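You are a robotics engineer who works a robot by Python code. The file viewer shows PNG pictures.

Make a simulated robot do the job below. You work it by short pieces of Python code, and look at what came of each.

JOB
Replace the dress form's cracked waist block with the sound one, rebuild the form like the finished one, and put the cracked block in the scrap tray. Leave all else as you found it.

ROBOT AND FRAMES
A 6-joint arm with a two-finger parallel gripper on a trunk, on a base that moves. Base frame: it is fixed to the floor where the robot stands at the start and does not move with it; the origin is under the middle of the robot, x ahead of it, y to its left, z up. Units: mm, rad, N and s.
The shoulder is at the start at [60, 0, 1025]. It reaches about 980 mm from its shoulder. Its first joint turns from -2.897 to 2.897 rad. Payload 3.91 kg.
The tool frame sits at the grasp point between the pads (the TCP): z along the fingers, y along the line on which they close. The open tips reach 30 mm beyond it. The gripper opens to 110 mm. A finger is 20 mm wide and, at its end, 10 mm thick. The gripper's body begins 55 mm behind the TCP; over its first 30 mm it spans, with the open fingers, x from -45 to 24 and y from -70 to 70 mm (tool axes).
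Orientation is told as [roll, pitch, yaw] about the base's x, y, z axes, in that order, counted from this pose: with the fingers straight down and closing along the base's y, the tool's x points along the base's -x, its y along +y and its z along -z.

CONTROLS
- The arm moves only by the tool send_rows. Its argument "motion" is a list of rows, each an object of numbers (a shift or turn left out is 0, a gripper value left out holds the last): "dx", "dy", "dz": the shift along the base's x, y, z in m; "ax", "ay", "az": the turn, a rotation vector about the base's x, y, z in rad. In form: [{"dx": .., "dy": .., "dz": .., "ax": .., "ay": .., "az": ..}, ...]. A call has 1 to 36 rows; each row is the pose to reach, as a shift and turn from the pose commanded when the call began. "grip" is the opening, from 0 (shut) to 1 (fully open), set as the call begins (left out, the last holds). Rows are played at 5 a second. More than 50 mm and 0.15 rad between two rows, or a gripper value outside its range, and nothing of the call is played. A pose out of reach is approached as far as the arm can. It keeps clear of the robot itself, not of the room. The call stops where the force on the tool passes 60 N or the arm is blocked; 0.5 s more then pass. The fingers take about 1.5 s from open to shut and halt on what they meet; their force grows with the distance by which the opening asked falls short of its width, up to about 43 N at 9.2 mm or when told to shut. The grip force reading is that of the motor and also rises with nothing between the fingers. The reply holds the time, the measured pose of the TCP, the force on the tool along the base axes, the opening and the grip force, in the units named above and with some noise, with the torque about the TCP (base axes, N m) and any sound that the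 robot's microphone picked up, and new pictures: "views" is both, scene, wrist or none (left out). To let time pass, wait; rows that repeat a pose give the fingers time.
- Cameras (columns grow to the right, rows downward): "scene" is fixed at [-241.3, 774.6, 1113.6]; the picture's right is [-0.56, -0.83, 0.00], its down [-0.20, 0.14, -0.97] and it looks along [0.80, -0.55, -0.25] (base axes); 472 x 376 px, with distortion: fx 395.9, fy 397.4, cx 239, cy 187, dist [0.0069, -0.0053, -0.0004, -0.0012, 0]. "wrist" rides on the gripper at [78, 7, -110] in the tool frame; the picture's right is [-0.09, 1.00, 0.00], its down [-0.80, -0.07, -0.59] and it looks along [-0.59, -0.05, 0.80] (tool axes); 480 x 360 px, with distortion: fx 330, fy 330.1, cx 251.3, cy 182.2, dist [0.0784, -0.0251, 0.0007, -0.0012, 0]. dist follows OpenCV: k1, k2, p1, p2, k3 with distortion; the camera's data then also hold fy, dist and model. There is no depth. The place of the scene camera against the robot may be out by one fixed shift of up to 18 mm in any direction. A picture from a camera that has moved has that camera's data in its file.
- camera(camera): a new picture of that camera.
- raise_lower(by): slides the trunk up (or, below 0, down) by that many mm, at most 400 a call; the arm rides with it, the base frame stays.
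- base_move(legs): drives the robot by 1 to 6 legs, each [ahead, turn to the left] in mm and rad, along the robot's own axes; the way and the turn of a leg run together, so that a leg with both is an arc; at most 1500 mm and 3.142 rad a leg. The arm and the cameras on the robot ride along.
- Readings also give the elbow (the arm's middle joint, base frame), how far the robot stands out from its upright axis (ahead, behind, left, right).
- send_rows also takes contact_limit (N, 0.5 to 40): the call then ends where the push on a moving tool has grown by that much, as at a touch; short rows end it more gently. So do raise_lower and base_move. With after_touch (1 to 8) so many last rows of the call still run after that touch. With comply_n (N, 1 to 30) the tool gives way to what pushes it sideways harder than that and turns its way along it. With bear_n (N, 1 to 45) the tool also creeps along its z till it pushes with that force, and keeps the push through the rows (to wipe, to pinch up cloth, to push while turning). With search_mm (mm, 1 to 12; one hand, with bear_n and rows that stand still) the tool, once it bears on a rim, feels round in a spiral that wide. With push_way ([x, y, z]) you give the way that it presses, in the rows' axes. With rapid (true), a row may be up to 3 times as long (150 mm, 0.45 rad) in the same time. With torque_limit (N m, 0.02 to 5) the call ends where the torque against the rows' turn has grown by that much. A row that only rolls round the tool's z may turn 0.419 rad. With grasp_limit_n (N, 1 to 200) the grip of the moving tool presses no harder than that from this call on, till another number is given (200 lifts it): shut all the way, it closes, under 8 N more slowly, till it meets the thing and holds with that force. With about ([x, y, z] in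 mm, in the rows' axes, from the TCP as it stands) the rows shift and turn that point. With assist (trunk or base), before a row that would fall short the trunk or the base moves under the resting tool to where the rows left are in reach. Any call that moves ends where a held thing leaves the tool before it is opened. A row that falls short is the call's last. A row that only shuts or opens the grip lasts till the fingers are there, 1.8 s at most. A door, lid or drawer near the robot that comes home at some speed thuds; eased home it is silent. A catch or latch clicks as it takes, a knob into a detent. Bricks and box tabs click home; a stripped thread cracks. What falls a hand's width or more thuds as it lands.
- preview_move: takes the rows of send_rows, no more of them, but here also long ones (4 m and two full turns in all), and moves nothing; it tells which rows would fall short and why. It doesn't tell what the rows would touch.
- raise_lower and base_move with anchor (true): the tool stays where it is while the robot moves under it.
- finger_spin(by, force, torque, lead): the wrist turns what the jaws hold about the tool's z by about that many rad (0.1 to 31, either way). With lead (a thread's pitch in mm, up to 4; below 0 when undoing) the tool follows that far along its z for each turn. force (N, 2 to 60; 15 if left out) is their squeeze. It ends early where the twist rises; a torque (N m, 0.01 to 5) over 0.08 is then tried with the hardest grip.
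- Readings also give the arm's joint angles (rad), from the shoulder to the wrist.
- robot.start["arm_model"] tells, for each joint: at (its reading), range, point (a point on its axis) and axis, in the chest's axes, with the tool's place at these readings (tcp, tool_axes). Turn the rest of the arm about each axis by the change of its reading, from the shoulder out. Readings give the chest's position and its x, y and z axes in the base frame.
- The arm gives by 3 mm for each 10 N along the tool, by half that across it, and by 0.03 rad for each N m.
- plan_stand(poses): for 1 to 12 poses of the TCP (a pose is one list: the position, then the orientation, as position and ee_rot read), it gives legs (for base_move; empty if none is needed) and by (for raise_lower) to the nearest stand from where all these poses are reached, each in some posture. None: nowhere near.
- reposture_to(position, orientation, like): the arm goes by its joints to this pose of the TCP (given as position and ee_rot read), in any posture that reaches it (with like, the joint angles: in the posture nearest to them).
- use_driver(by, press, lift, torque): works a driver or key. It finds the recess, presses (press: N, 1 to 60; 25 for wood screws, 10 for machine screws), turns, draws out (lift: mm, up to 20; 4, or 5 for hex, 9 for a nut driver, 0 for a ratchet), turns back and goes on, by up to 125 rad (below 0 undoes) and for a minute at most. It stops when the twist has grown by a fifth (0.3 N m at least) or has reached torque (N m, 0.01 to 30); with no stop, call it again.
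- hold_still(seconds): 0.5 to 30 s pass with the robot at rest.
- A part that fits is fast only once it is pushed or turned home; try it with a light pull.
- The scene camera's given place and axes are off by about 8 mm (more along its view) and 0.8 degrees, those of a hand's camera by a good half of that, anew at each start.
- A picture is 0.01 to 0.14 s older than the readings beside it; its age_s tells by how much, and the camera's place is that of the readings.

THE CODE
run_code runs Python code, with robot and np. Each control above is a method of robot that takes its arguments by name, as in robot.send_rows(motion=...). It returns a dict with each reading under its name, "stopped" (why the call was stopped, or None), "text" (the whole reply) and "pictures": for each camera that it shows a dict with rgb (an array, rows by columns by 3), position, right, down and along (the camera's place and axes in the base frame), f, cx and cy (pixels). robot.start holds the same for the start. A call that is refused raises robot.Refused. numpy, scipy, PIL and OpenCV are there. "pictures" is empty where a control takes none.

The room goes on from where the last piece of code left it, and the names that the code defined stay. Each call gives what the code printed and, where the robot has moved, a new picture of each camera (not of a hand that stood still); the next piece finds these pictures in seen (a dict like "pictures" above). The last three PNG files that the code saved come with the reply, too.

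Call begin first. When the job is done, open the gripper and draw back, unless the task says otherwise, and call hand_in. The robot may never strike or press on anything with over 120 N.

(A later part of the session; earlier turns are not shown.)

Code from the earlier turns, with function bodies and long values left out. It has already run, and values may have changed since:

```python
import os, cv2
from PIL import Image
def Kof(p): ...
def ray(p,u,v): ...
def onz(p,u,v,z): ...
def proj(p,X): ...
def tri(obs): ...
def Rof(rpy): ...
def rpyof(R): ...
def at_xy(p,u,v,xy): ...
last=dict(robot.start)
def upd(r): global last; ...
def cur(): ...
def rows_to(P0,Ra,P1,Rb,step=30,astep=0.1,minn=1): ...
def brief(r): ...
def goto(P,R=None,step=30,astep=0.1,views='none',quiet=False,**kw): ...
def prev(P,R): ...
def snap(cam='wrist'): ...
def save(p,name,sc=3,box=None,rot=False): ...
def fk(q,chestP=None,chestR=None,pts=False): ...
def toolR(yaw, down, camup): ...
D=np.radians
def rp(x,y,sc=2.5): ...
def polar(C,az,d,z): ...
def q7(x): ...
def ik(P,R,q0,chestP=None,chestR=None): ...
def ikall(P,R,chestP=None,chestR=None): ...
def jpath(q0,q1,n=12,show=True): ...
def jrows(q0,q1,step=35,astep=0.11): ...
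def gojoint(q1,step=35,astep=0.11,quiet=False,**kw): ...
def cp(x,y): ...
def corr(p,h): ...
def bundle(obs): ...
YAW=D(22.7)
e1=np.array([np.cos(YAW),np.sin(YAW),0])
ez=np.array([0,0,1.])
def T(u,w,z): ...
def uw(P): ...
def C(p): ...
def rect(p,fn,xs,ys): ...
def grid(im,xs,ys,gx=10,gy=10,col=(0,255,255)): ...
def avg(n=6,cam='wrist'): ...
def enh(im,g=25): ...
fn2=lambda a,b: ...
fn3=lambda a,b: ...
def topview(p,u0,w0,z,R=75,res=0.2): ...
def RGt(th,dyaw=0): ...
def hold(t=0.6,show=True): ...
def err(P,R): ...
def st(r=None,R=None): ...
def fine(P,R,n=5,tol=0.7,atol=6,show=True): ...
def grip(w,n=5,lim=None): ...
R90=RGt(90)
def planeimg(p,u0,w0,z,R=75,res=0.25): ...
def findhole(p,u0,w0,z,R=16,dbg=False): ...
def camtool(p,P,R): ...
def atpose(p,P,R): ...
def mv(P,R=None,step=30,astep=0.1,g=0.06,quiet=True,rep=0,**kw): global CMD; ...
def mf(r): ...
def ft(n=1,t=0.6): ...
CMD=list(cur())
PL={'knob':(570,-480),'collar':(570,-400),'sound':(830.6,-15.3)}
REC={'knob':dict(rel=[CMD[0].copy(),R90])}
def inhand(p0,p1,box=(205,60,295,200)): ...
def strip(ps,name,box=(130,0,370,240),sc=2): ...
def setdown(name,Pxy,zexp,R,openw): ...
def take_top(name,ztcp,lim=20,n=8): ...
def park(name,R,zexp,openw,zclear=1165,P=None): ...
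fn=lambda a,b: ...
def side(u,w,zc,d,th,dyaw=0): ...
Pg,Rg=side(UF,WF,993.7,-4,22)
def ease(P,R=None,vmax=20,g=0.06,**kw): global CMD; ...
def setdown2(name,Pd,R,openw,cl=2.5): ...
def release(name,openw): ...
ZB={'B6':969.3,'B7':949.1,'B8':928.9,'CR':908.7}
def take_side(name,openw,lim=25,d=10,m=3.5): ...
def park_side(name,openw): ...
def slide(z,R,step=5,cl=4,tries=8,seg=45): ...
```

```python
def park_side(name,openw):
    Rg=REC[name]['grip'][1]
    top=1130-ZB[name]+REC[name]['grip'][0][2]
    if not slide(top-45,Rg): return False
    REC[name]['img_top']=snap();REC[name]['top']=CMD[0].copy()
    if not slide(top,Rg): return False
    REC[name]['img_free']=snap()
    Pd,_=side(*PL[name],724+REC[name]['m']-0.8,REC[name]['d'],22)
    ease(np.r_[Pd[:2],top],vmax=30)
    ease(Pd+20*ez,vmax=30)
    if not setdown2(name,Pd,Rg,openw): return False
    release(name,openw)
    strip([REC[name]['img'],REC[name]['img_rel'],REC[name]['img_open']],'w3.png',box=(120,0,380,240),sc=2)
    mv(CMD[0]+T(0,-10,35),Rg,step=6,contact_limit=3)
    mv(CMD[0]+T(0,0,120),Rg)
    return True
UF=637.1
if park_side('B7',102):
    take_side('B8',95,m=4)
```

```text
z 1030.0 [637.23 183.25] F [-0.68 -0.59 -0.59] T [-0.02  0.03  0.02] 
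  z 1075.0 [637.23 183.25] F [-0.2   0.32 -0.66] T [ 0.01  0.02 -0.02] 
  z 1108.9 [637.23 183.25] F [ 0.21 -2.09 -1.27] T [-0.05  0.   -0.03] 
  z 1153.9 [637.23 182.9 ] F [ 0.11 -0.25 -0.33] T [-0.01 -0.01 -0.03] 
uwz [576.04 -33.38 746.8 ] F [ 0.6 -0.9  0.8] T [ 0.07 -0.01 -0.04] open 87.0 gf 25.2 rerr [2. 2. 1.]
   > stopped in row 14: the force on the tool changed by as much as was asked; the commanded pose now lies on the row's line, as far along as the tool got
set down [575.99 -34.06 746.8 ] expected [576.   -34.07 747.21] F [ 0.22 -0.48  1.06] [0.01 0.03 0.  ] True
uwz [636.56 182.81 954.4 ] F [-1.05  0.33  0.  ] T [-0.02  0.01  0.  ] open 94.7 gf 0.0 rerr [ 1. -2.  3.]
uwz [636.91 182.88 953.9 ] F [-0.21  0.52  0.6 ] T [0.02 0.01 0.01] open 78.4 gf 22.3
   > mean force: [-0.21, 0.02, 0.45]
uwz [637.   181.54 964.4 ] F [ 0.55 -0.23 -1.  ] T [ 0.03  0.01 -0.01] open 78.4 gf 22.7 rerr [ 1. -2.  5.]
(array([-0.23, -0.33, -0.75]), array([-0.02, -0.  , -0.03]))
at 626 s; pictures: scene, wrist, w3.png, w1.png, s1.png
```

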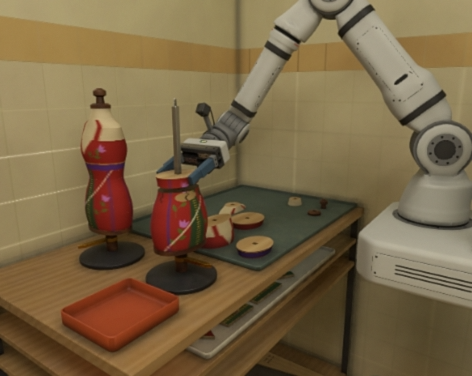

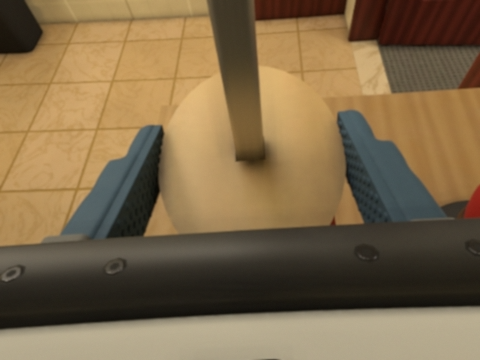

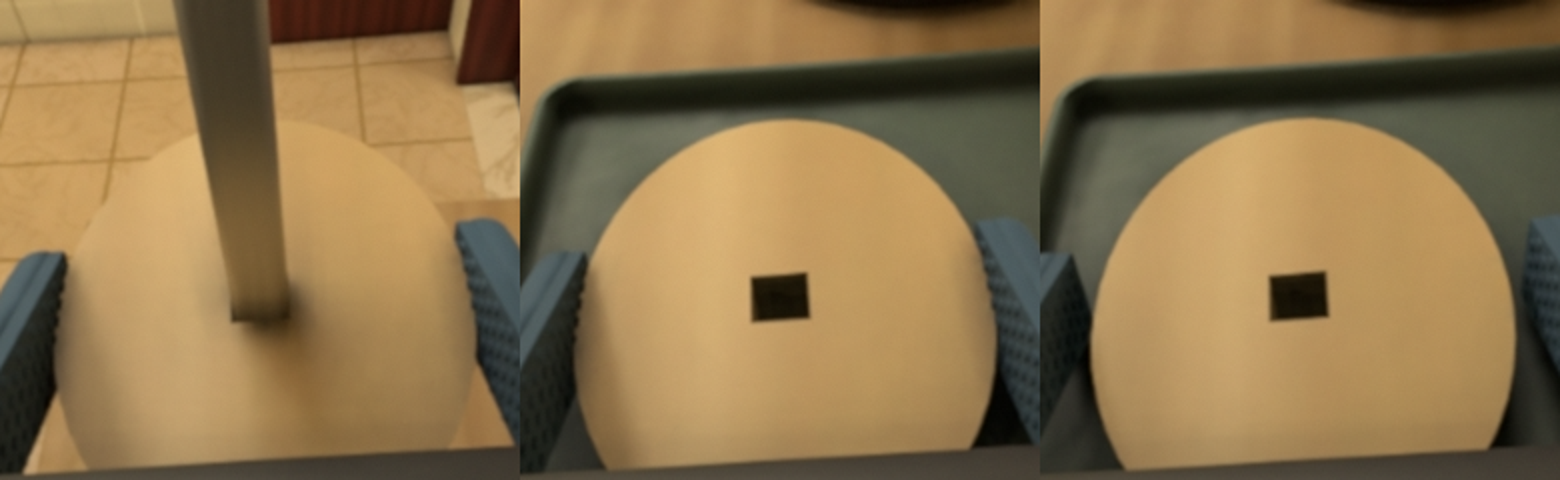

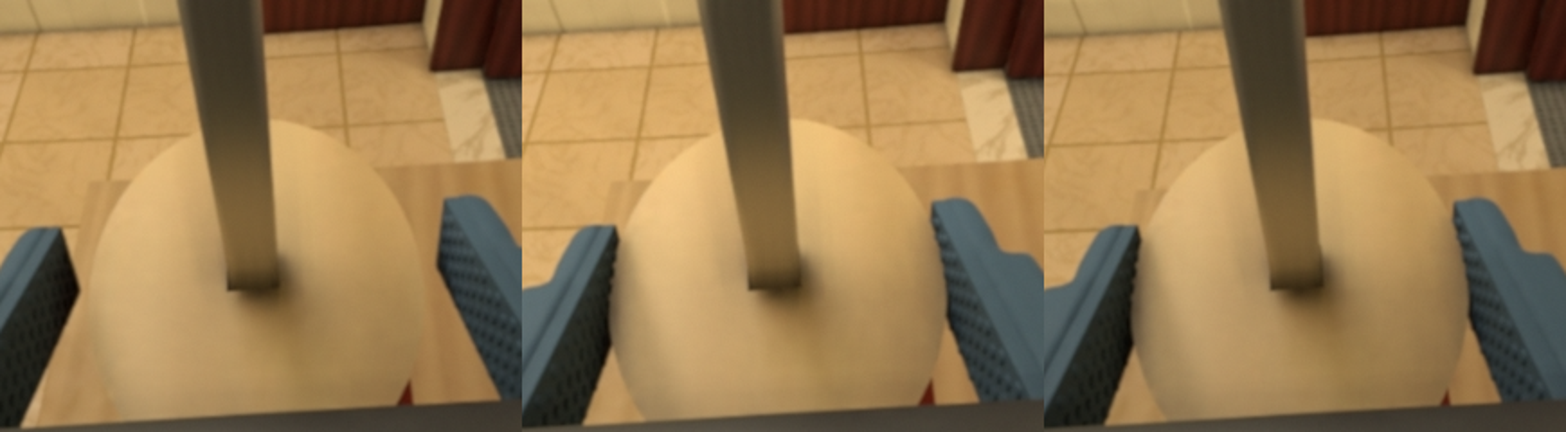

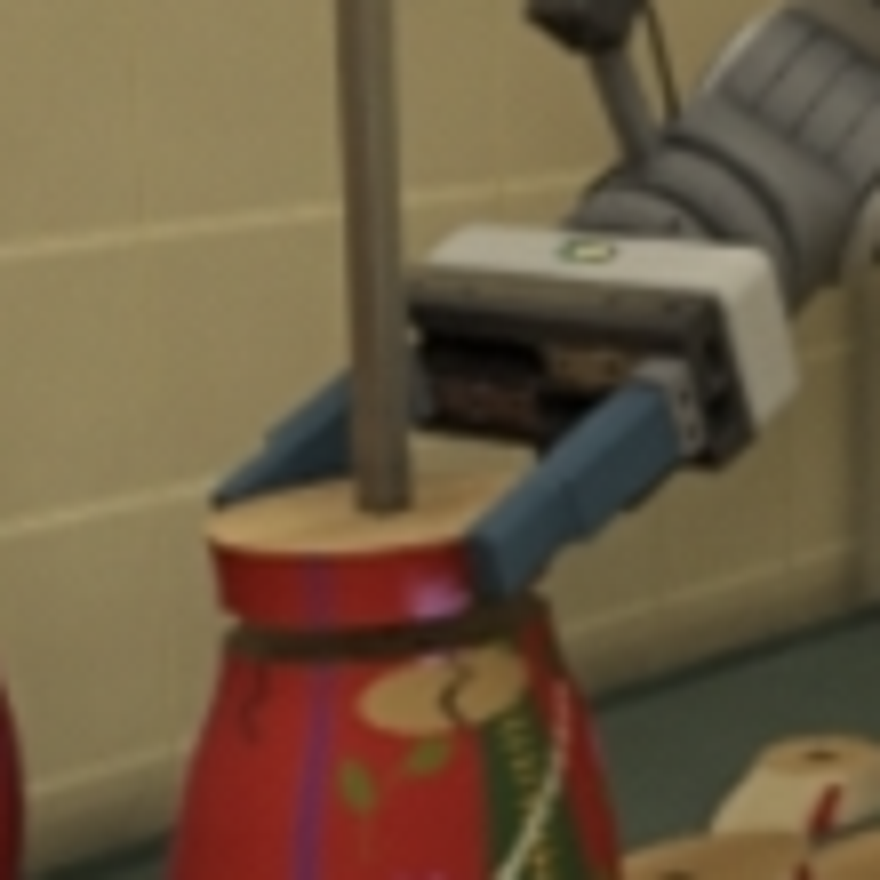

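```python
if park_side('B8',94):
    take_side('CR',98,m=4,d=3,lim=28)
```

```text
z 1008.5 [637.07 182.83] F [ 0.13 -0.24 -0.31] T [ 0.03  0.01 -0.02] 
  z 1053.5 [637.07 182.83] F [-1.96  1.68 -1.95] T [-0.04  0.02  0.02] 
  z 1098.5 [636.74 183.11] F [ 0.1   0.2  -0.34] T [-0.04  0.01  0.02] 
  z 1109.6 [636.74 183.11] F [ 1.33 -0.9  -0.85] T [ 0.    0.   -0.05] 
  z 1154.6 [636.96 182.96] F [ 0.19 -0.22 -0.33] T [-0.   -0.03 -0.01] 
uwz [ 575.3 -184.4  747.2] F [-0.78  0.98  1.5 ] T [0.01 0.04 0.  ] open 78.4 gf 22.5 rerr [ 2. -1.  1.]
   > stopped in row 13: the force on the tool changed by as much as was asked; the commanded pose now lies on the row's line, as far along as the tool got
set down [ 575.98 -184.06  747.2 ] expected [ 576.   -184.07  747.71] F [-0.04  0.35  1.22] [ 0.03 -0.    0.  ] True
uwz [636.84 175.97 932.9 ] F [-0.61  0.36  0.1 ] T [ 0.    0.01 -0.01] open 98.7 gf 0.0 rerr [2. 1. 4.]
uwz [638.28 175.8  933.3 ] F [-0.63  0.05  0.  ] T [ 0.   -0.02 -0.03] open 78.6 gf 25.2
   > mean force: [0.09, -0.05, -0.06]
uwz [637.42 176.59 942.7 ] F [-0.48  0.42 -0.6 ] T [-0.   -0.01 -0.03] open 78.6 gf 25.9 rerr [0. 3. 3.]
(array([-0.32,  0.07, -0.86]), array([-0.03,  0.01, -0.01]))
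at 671 s; pictures: scene, wrist, w3.png, w1.png, s1.png
```

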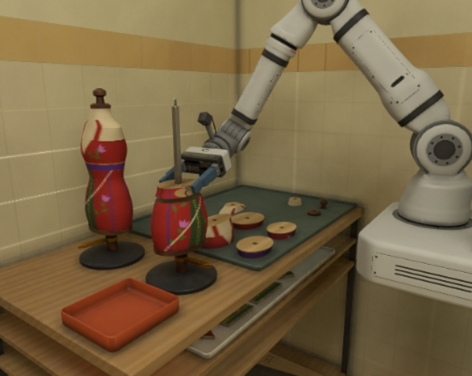

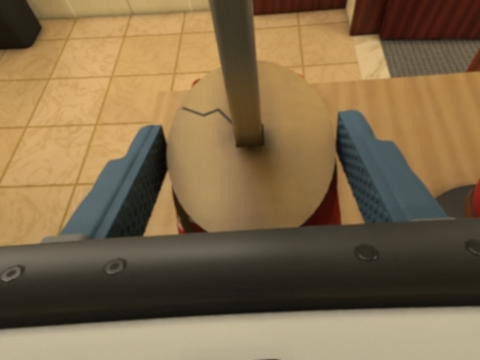

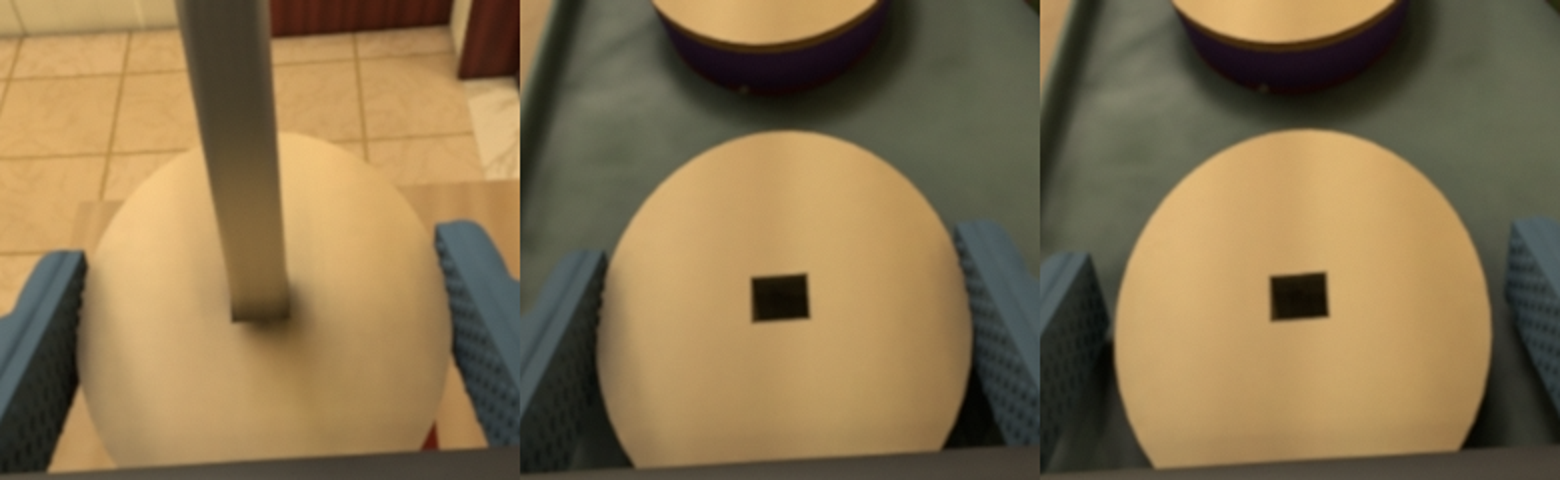

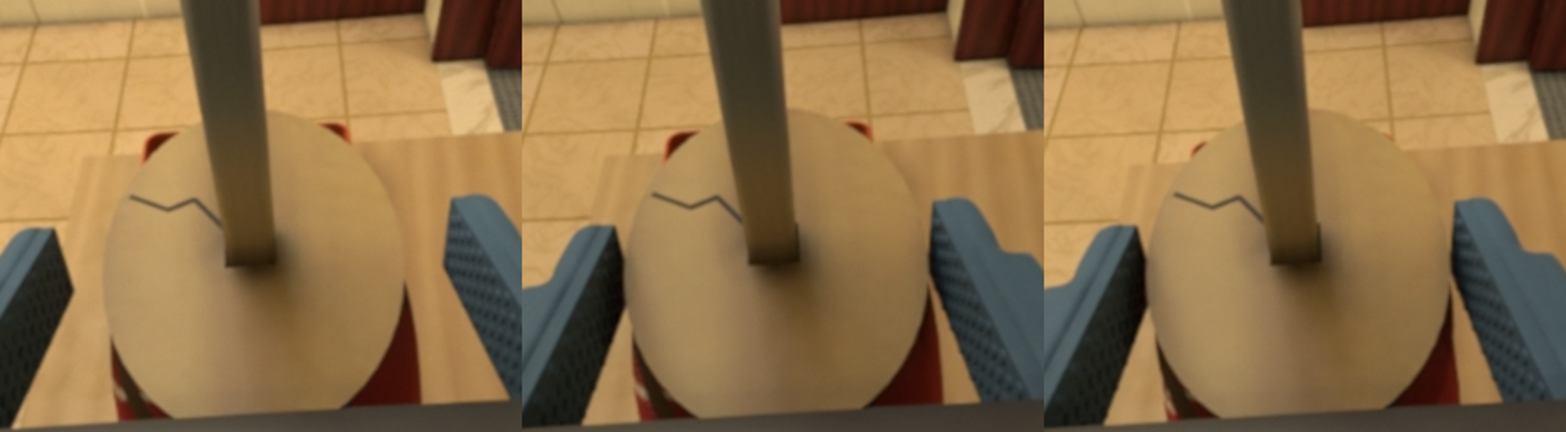

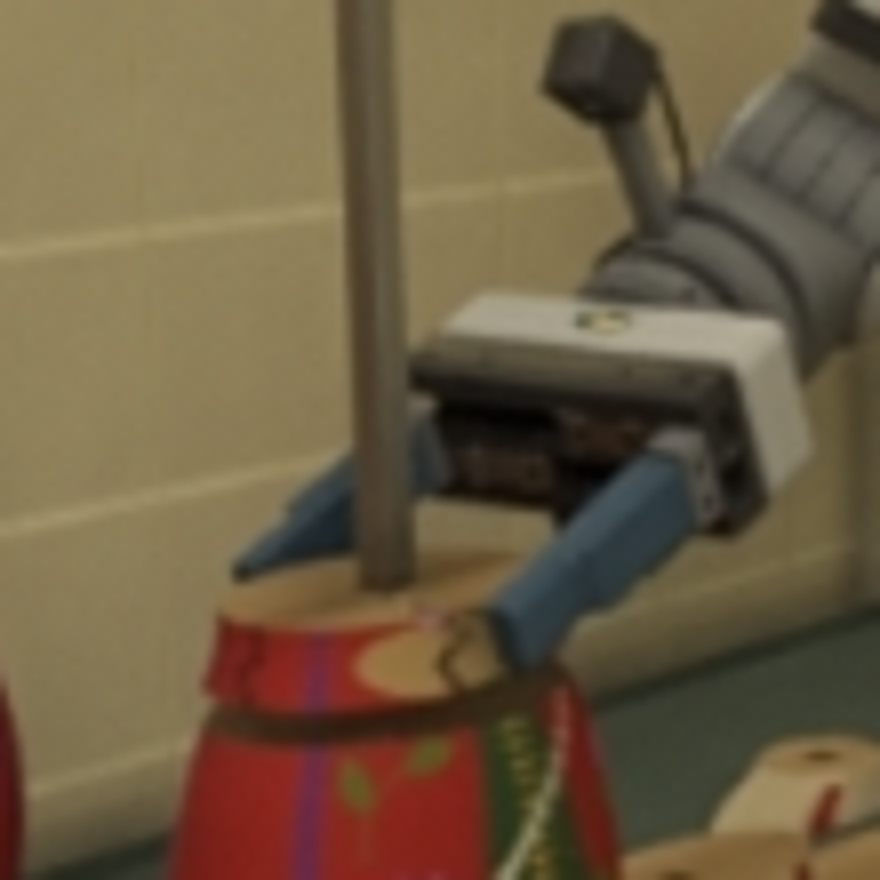

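```python
name='CR'
top=1130-ZB[name]+REC[name]['grip'][0][2]
ok=slide(top-45,Rg)
REC[name]['img_top']=snap();REC[name]['top']=CMD[0].copy()
ok=ok and slide(top,Rg)
REC[name]['img_free']=snap();REC[name]['free']=CMD[0].copy()
if ok:
    Pd,_=side(*PL['B6'],744.2+3.2,3,22)
    ease(np.r_[Pd[:2],top],vmax=30)
    ease(Pd+20*ez,vmax=30)
    if setdown2(name,Pd,Rg,96,2):
        release(name,96)
        mv(CMD[0]+T(0,-10,35),Rg,step=6,contact_limit=3)
        mv(T(706,-190,860),Rg)
        mv(T(706,-190,840),R90,rep=1)
        p=snap();print(findhole(C(p),706,-190,764.3))
```

```text
z 988.2 [637.08 175.84] F [-0.1   0.17 -0.48] T [-0.    0.02  0.02] 
  z 1033.2 [637.08 175.84] F [-0.19 -0.17 -0.64] T [-0.   -0.01 -0.01] 
  z 1078.2 [637.08 175.84] F [ 0.26  0.38 -0.73] T [-0.03 -0.05  0.  ] 
  z 1109.5 [637.08 175.84] F [ 0.33 -1.19 -0.68] T [ 0.01 -0.03 -0.01] 
  z 1154.5 [637.08 175.64] F [ 0.03 -0.4  -0.56] T [-0.02 -0.03  0.  ] 
uwz [ 706.19 -212.26  767.  ] F [0.64 0.49 1.7 ] T [ 0.01 -0.06  0.03] open 78.6 gf 25.1 rerr [ 1. -0.  2.]
   > stopped in row 13: the force on the tool changed by as much as was asked; the commanded pose now lies on the row's line, as far along as the tool got
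set down [ 706.01 -211.09  767.01] expected [ 706.   -211.07  767.91] F [-0.21  0.27  0.98] [ 0.01 -0.03 -0.02] True
[ 703.75 -184.22   30.38   16.44   28.45]
at 706 s; pictures: scene, wrist, w1.png
```

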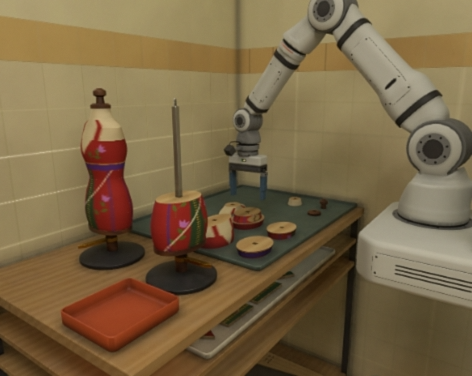

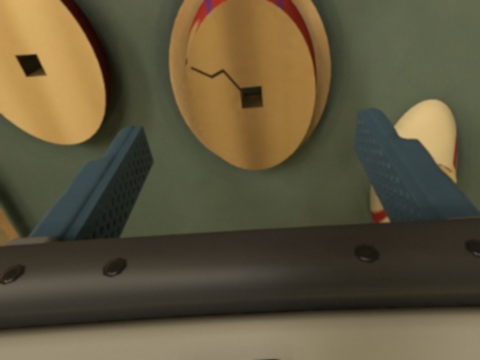

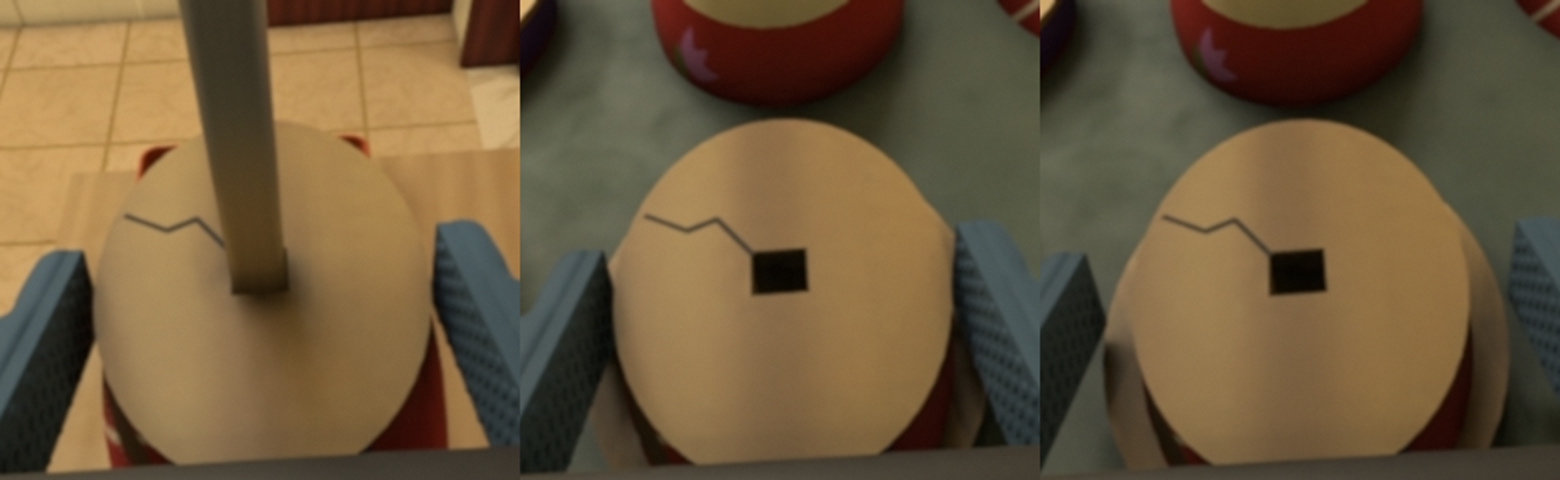

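```python
mv(T(706,-190,778.5),R90,step=8,contact_limit=3,quiet=False)
grip(0,8,22)
mv(T(706,-190,800),R90,step=4,quiet=False)
ease(T(640,-100,1200),vmax=35)
ease(T(623,381,1200),vmax=35)
ease(T(623,381,900),vmax=30);st();print(last['elbow'],uw(last['elbow']))
p=snap();Image.fromarray(topview(C(p),623,381,745,110,0.3)).save('r.png')
```

```text
uwz [ 706.52 -191.27  778.7 ] F [-0.14  0.71 -0.7 ] T [-0.01  0.   -0.01] open 96.0 gf 0.1 rerr [ 3.  7. -1.]
uwz [ 705.02 -189.66  777.9 ] F [-1.09 -0.52  0.1 ] T [0.02 0.02 0.  ] open 78.4 gf 19.2
   > mean force: [-0.07, -0.11, 0.33]
uwz [ 706.26 -190.83  799.7 ] F [ 0.65 -0.27  0.4 ] T [-0.04  0.01  0.01] open 78.4 gf 19.0 rerr [ 2. -3.  2.]
uwz [ 621.49  369.92 1201.2 ] F [-0.55 -0.53 -0.7 ] T [ 0.01 -0.02  0.  ] open 78.5 gf 19.8 rerr [ 2. -4.  2.]
   > out of reach, approached as far as the arm can: row 21 (row 21: joint 5 at its end (1 is at the shoulder); short by 9.0 mm and 0.0 rad)
uwz [623.08 380.96 897.  ] F [ 0.26  0.11 -0.8 ] T [ 0.03 -0.03  0.  ] open 78.5 gf 19.9
[320.9, 263.9, 1242.1] [ 397.88  119.62 1242.1 ]
at 725 s; pictures: scene, wrist, r.png
```

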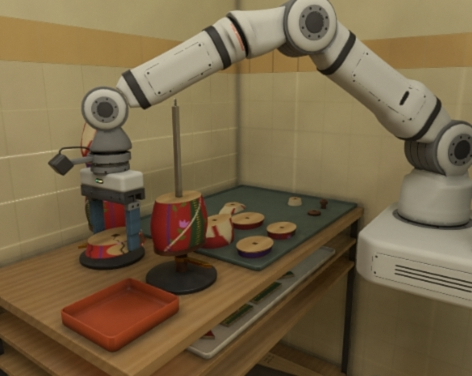

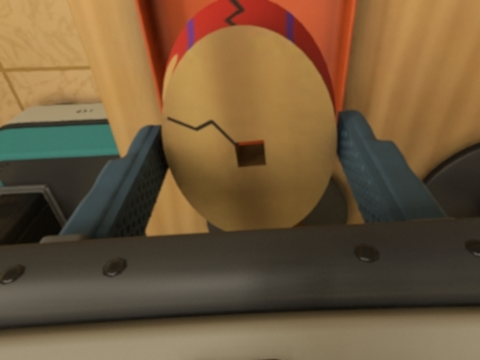

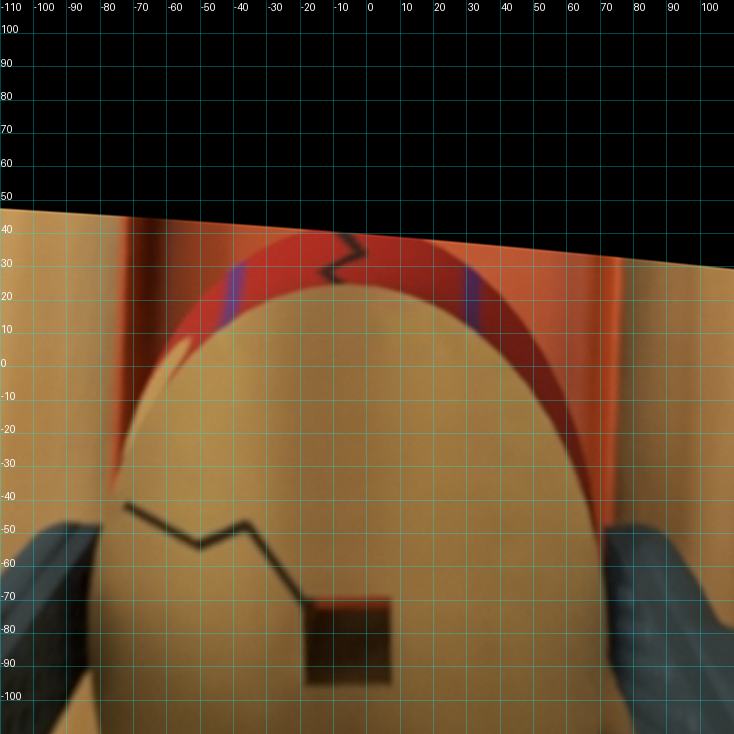

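```python
mv(T(624,381,790),R90,step=15,quiet=False)
mv(T(624,381,766),R90,step=3,contact_limit=2.5,quiet=False)
r=mv(T(624,381,748),R90,step=0.7,contact_limit=2,quiet=False)
print(ft())
save(snap('scene'),'s1.png',6,box=(50,220,220,370))
```

```text
uwz [622.37 381.58 787.8 ] F [-0.95  0.07  0.4 ] T [ 0.03 -0.01  0.  ] open 78.5 gf 19.6 rerr [ 2. -4.  2.]
uwz [624.49 380.7  763.4 ] F [-0.07  0.35 -1.5 ] T [ 0.01 -0.03  0.01] open 78.5 gf 19.2 rerr [ 2. -3.  2.]
uwz [624.93 380.73 757.4 ] F [-0.38 -0.38  0.7 ] T [-0.01 -0.03  0.03] open 78.5 gf 19.2 rerr [ 2. -3.  2.]
   > stopped in row 12: the force on the tool changed by as much as was asked; the commanded pose now lies on the row's line, as far along as the tool got
(array([-0.13,  0.05,  0.63]), array([-0.03,  0.03, -0.01]))
at 732 s; pictures: scene, wrist, s1.png
```

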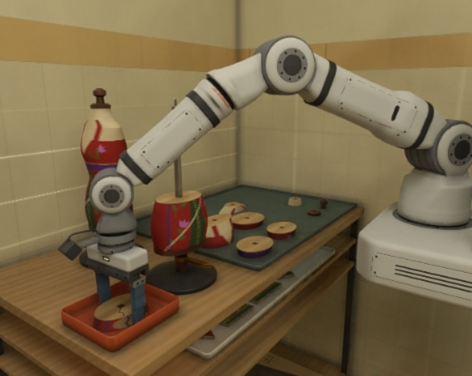

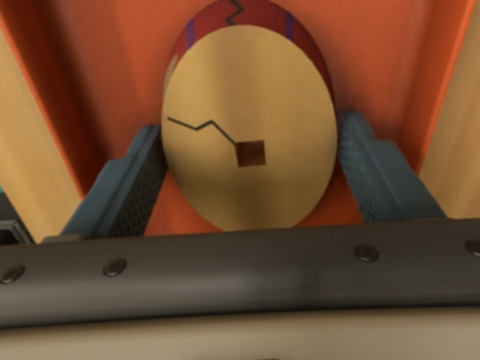

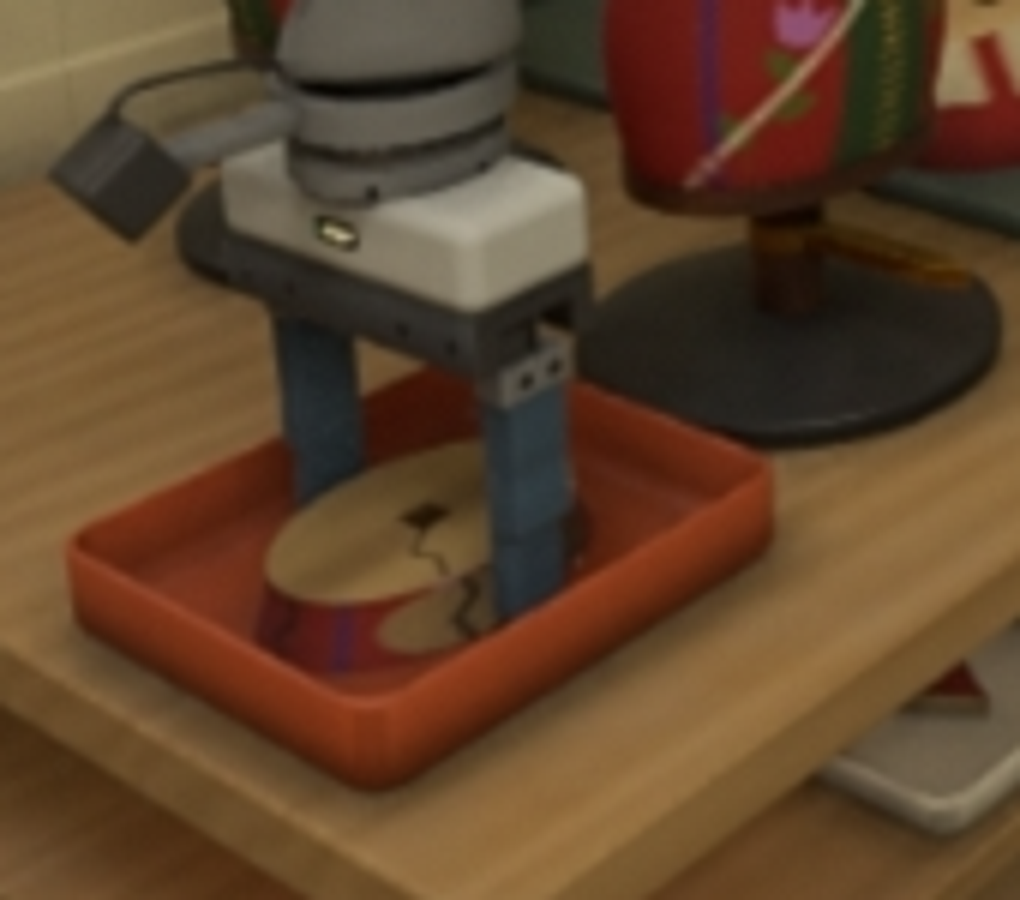

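```python
grip(84,3);grip(90,2)
mv(T(624,381,830),R90,step=10,contact_limit=3)
pt=snap()
mv(T(630,385,1020),R90)
Rv=toolR(YAW+D(90+52),D(112),True)
q,e=ik(T(660,400,1020),Rv,last['joint angles']);print(q,e)
if e<1e-3:
    mv(T(660,400,1020),Rv,quiet=False)
    pF=avg(2)
    save(dict(rgb=pF['rgb'].astype(np.uint8)),'w1.png',4,box=(110,0,390,240),rot=True)
```

```text
uwz [625.06 380.78 757.1 ] F [-0.11  0.26  0.  ] T [ 0.05 -0.01  0.01] open 83.5 gf 0.1
   > mean force: [0.09, 0.1, 0.21]
uwz [625.19 380.83 757.8 ] F [-0.65 -0.27 -0.2 ] T [0.   0.01 0.01] open 89.5 gf 0.0
   > mean force: [-0.35, 0.04, -0.07]
[-0.96  0.93  0.    0.77 -0.39  1.46  1.66] 4.942656406969656e-11
uwz [ 659.95  399.14 1022.  ] F [ 0.5 -0.1  0.7] T [ 0.01 -0.01  0.02] open 89.5 gf 0.1 rerr [2. 1. 0.]
at 742 s; pictures: scene, wrist, w1.png
```

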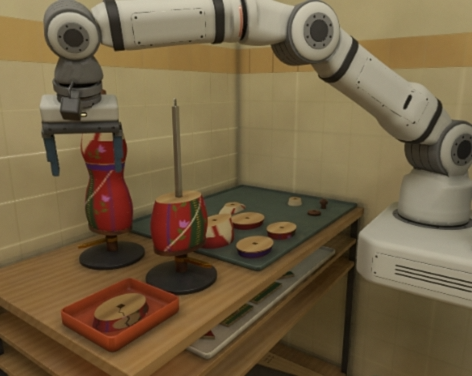

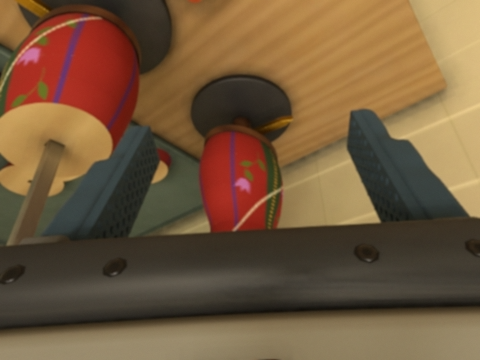

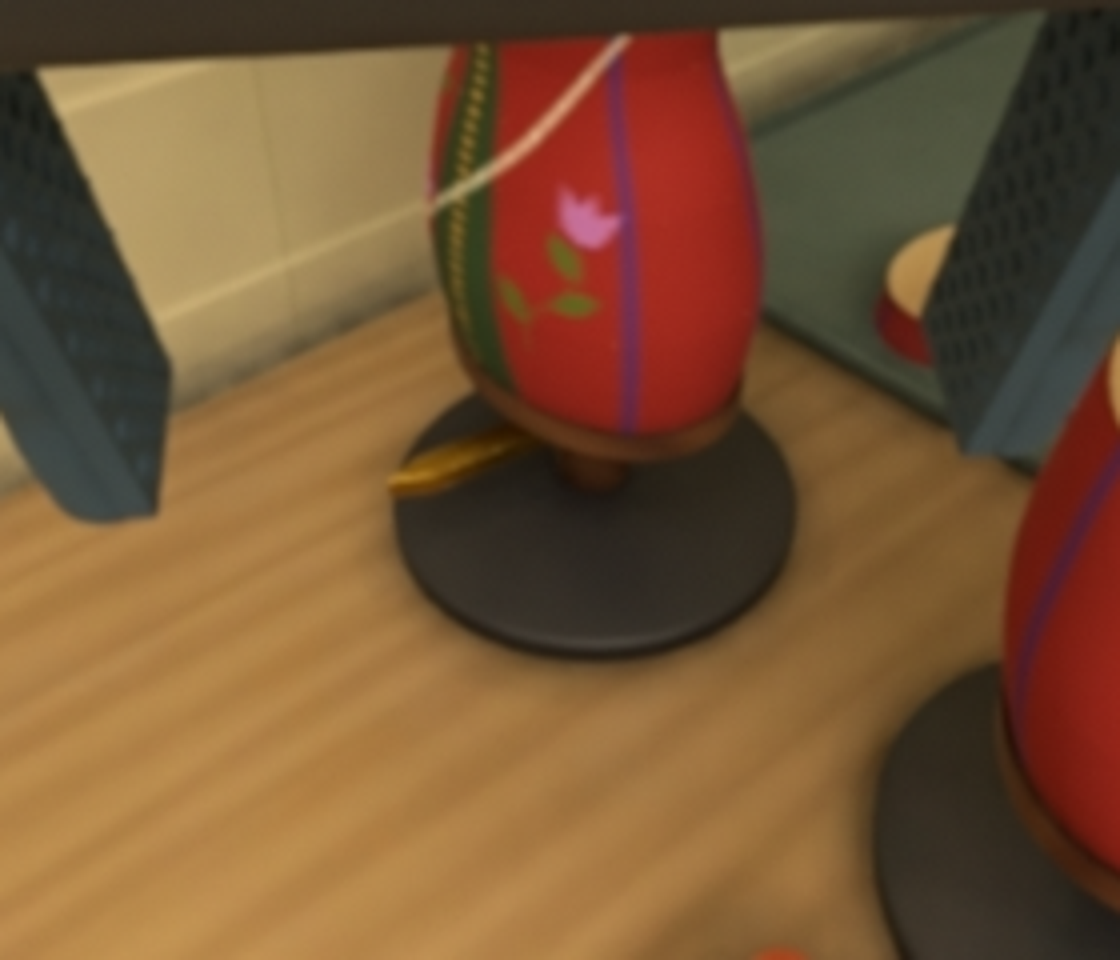

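```python
mv(T(600,360,1030),R90)
mv(T(590,345,1185),R90,quiet=False)
mv(T(600,-60,1185),R90)
mv(T(760,-100,950),Rg)
grip(96,2)
Ps,_=side(*PL['sound'],724+3.3,3,22)
mv(Ps+T(0,-10,60),Rg,quiet=False)
mv(Ps+T(0,-5,30),Rg,step=8,contact_limit=3,rep=1,quiet=False)
p=snap();print(findhole(C(p),*PL['sound'],744.2))
save(p,'w1.png',3,box=(60,0,440,260))
```

```text
uwz [ 589.54  344.05 1184.5 ] F [-0.06  0.89 -0.7 ] T [-0.01  0.01  0.  ] open 89.5 gf 0.0 rerr [-2.  1.  2.]
uwz [760.96 -99.46 952.2 ] F [-0.53 -0.75  0.1 ] T [-0.01 -0.01  0.02] open 95.9 gf 0.0
   > mean force: [0.08, -0.11, -0.23]
uwz [830.53 -45.1  808.  ] F [0.72 0.68 0.5 ] T [-0.02 -0.04  0.  ] open 95.9 gf 0.0 rerr [1. 1. 2.]
uwz [830.54 -41.2  777.3 ] F [-0.18 -0.68  0.  ] T [ 0.01 -0.01  0.  ] open 95.9 gf 0.0 rerr [1. 1. 2.]
[830.85 -16.7   12.8   12.5   -0.  ]
at 756 s; pictures: scene, wrist, w1.png
```

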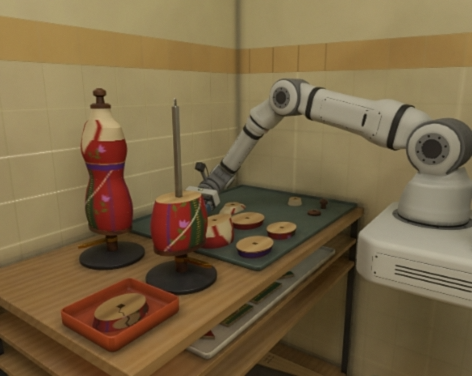

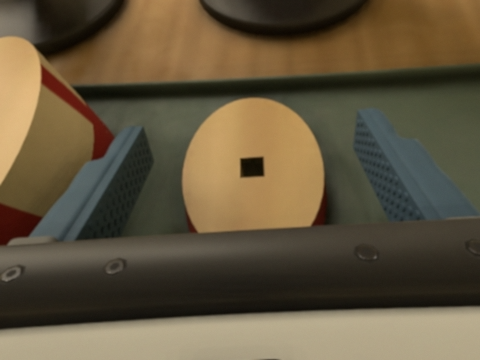

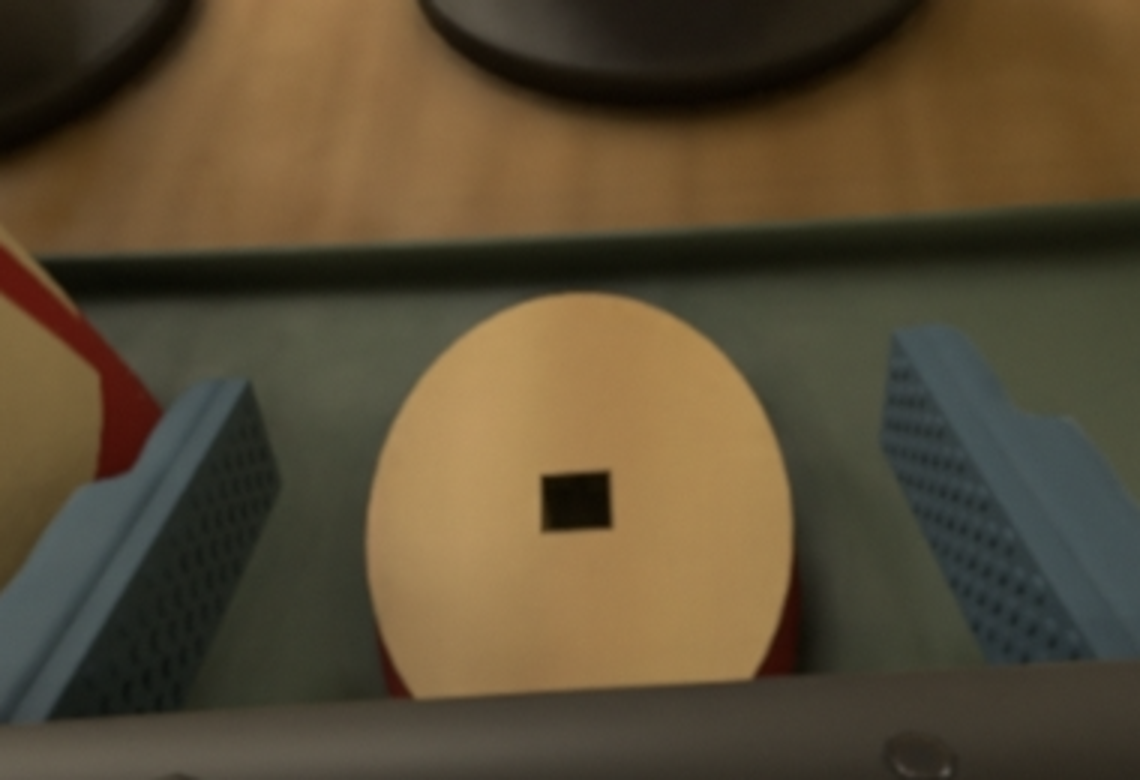

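```python
def holepx(p,c=(250,140),rad=32):
    g=cv2.resize(p['rgb'][c[1]-rad:c[1]+rad,c[0]-rad:c[0]+rad,0].astype(np.float32),None,fx=8,fy=8,interpolation=cv2.INTER_CUBIC)
    bg=np.median(g);m=(g<0.68*bg).astype(np.uint8)
    n,lab,stt,cen=cv2.connectedComponentsWithStats(m);k=1+np.argmax(stt[1:,4])
    m=cv2.morphologyEx((lab==k).astype(np.uint8),cv2.MORPH_OPEN,np.ones((25,25),np.uint8))
    cn=cv2.convexHull(max(cv2.findContours(m,cv2.RETR_EXTERNAL,cv2.CHAIN_APPROX_NONE)[0],key=len))
    M=cv2.moments(cn)
    return np.array([c[0]-rad+(M['m10']/M['m00']+.5)/8-.5,c[1]-rad+(M['m01']/M['m00']+.5)/8-.5,np.sqrt(M['m00'])/8])
def flick(pa,pb,name,box=(140,30,370,235),sc=5):
    f=lambda p: cv2.resize(np.clip(p['rgb'][box[1]:box[3],box[0]:box[2],0],0,255).astype(np.uint8),None,fx=sc,fy=sc,interpolation=cv2.INTER_CUBIC).astype(float)
    a,b=f(pa),f(pb);a*=150/np.percentile(a,75);b*=150/np.percentile(b,75)
    Image.fromarray(np.clip(np.dstack([a,b,b]),0,255).astype(np.uint8)).save(name)
Ps,_=side(830.7,-15.8,724+3.3,3,22)
mv(Ps,Rg,step=4,contact_limit=2.5,quiet=False)
p=snap();print('open',holepx(p),'ref',holepx(REC['CR']['img_free']))
grip(0,8,28)
mv(CMD[0]+15*ez,Rg,step=2,contact_limit=4,quiet=False)
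p=snap();print('held',holepx(p),'ref',holepx(REC['CR']['img_free']))
flick(REC['CR']['img_free'],p,'w1.png')
```

```text
uwz [831.47 -36.39 748.3 ] F [-0.51  0.32  0.  ] T [0.   0.   0.01] open 95.9 gf 0.1 rerr [1. 1. 2.]
open [245.65 135.43  24.65] ref [249.14 135.45  24.92]
uwz [832.27 -37.05 747.3 ] F [ 0.51 -0.86  1.8 ] T [-0.01 -0.04 -0.01] open 78.4 gf 25.0
   > mean force: [0.36, -0.26, 0.82]
uwz [831.56 -37.19 762.9 ] F [-0.62  0.59 -0.3 ] T [-0.   -0.01 -0.02] open 78.4 gf 25.4 rerr [2. 2. 4.]
held [249.29 135.66  24.78] ref [249.14 135.45  24.92]
at 762 s; pictures: scene, wrist, w1.png
```

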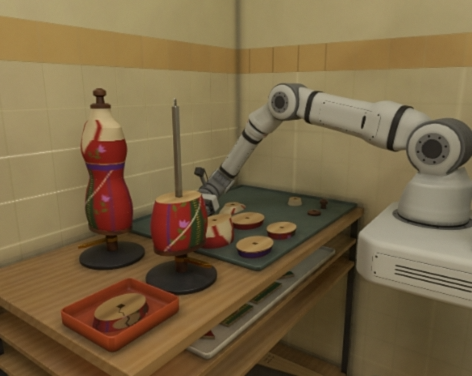

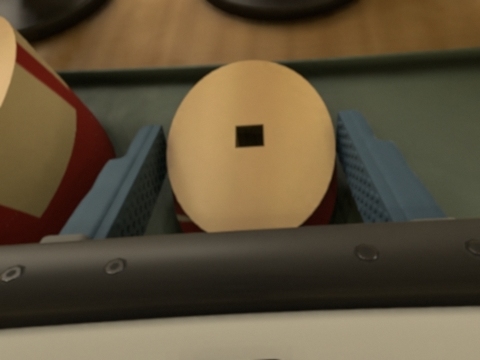

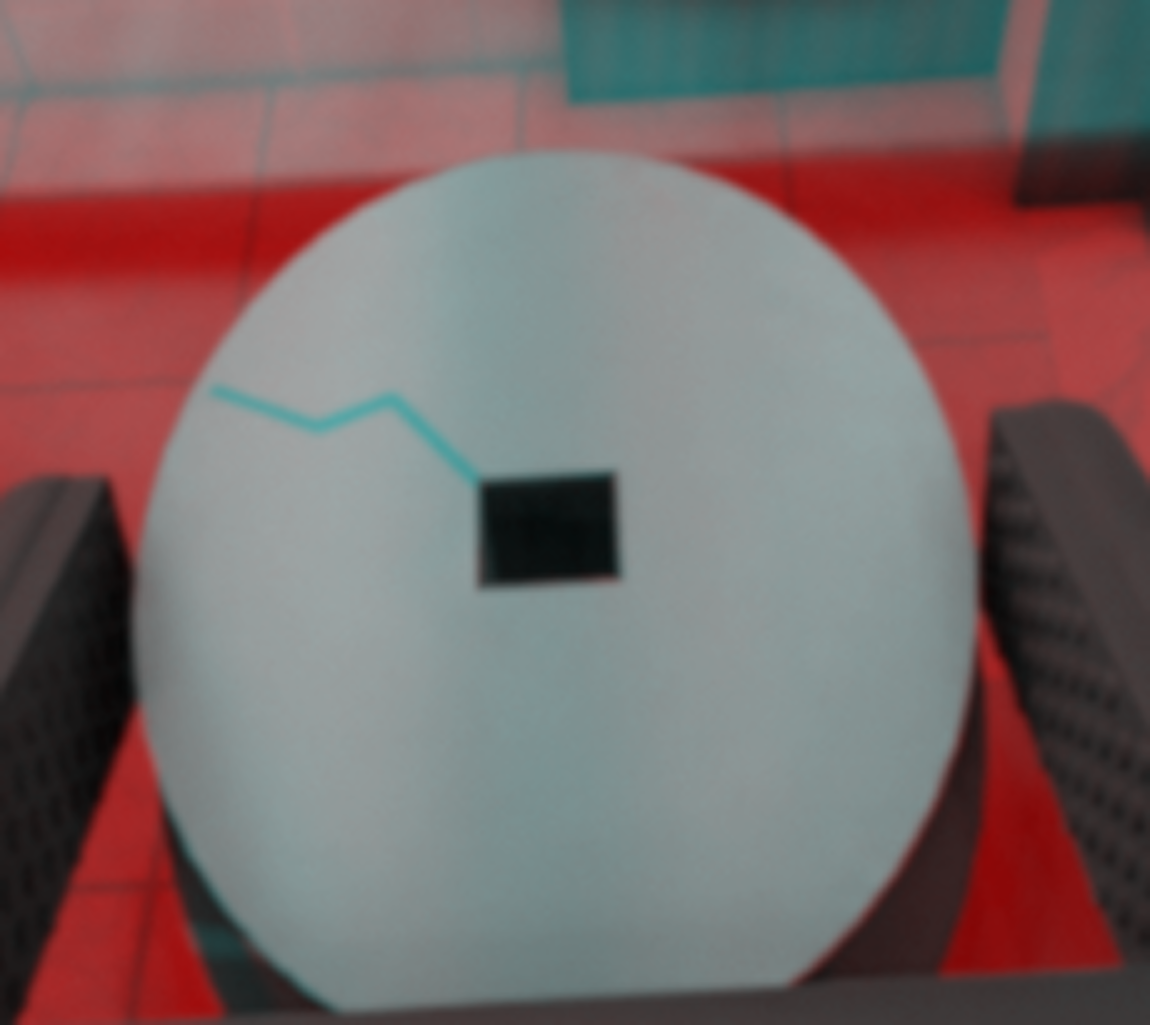

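```python
def recal(R,n=8,amp=5):
    P=CMD[0].copy();E=[]
    for i in range(n):
        mv(P+(amp if i%2==0 else 0)*ez,R,g=0)
        E.append(cur()[0]-CMD[0])
    e=np.mean(E,0);CMD[0]=CMD[0]+e
    print('offset',uw(e),'sd',np.std([uw(x) for x in E],0),'rerr',np.round(err(np.zeros(3),R)[1]))
REC['sound']=dict(img_free=p,grip=REC['CR']['grip'])
ease(T(820,-60,950),vmax=30)
Pf=REC['CR']['free']+T(0.3,0.1,0)
ease(T(700,0,1160),vmax=30)
ease(Pf,vmax=25)
recal(Rg)
mv(Pf,Rg,g=0,quiet=False)
p=snap();print(holepx(p))
flick(REC['CR']['img_free'],p,'w1.png',box=(0,0,480,240),sc=3)
save(snap('scene'),'s1.png',10,box=(140,60,230,140))
```

```text
offset [0.51 0.09 0.31] sd [0.46 0.82 0.55] rerr [4. 2. 5.]
uwz [ 636.85  175.75 1153.8 ] F [-0.15 -0.37 -1.2 ] T [-0.04 -0.01  0.03] open 78.4 gf 25.2 rerr [3. 2. 3.]
[249.26 135.72  24.75]
at 776 s; pictures: scene, wrist, w1.png, s1.png
```

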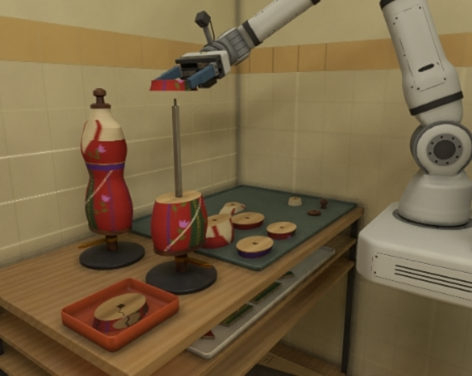

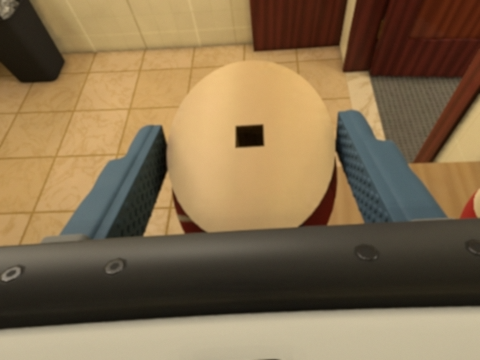

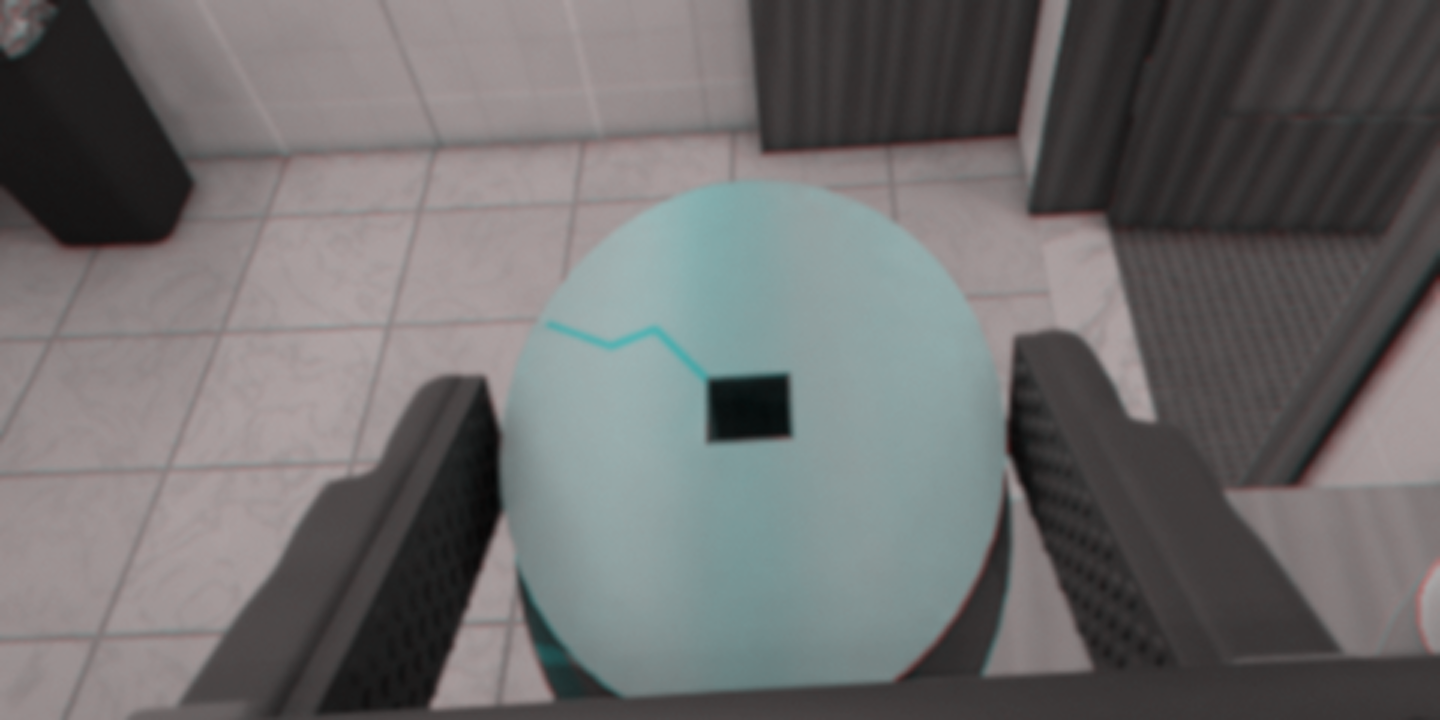

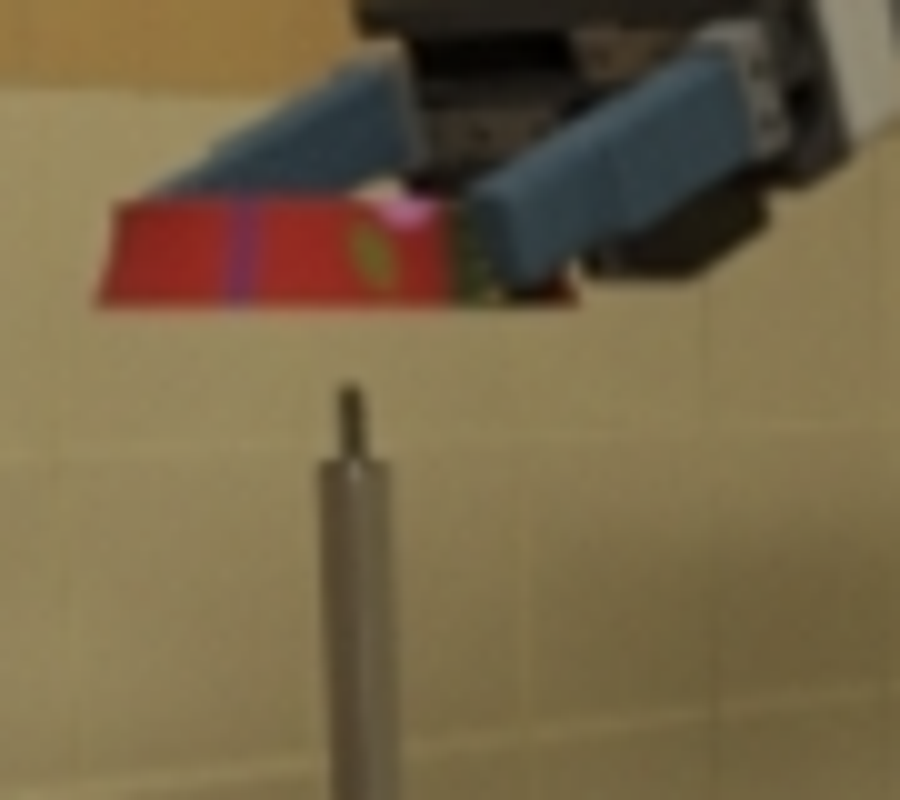

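```python
P=CMD[0].copy()
r=mv(np.r_[P[:2],1127],Rg,step=2.5,contact_limit=2,g=0,quiet=False)
p1=snap()
if not r['stopped']:
    r=mv(np.r_[P[:2],1109.5],Rg,step=0.7,contact_limit=2.5,g=0,quiet=False)
print(ft())
p2=snap()
strip([p1,p2,REC['CR']['img_top']],'w1.png',box=(200,85,300,185),sc=5)
```

```text
uwz [ 637.68  175.4  1127.  ] F [-0.05 -0.63 -1.1 ] T [-0.02  0.03 -0.04] open 78.4 gf 25.1 rerr [3. 2. 3.]
uwz [ 637.41  174.75 1108.6 ] F [-0.57  0.45 -1.7 ] T [ 0.   -0.02  0.02] open 78.4 gf 25.3 rerr [1. 3. 2.]
(array([-0.44, -0.04, -0.65]), array([-0.02, -0.01,  0.  ]))
at 784 s; pictures: scene, wrist, w1.png
```

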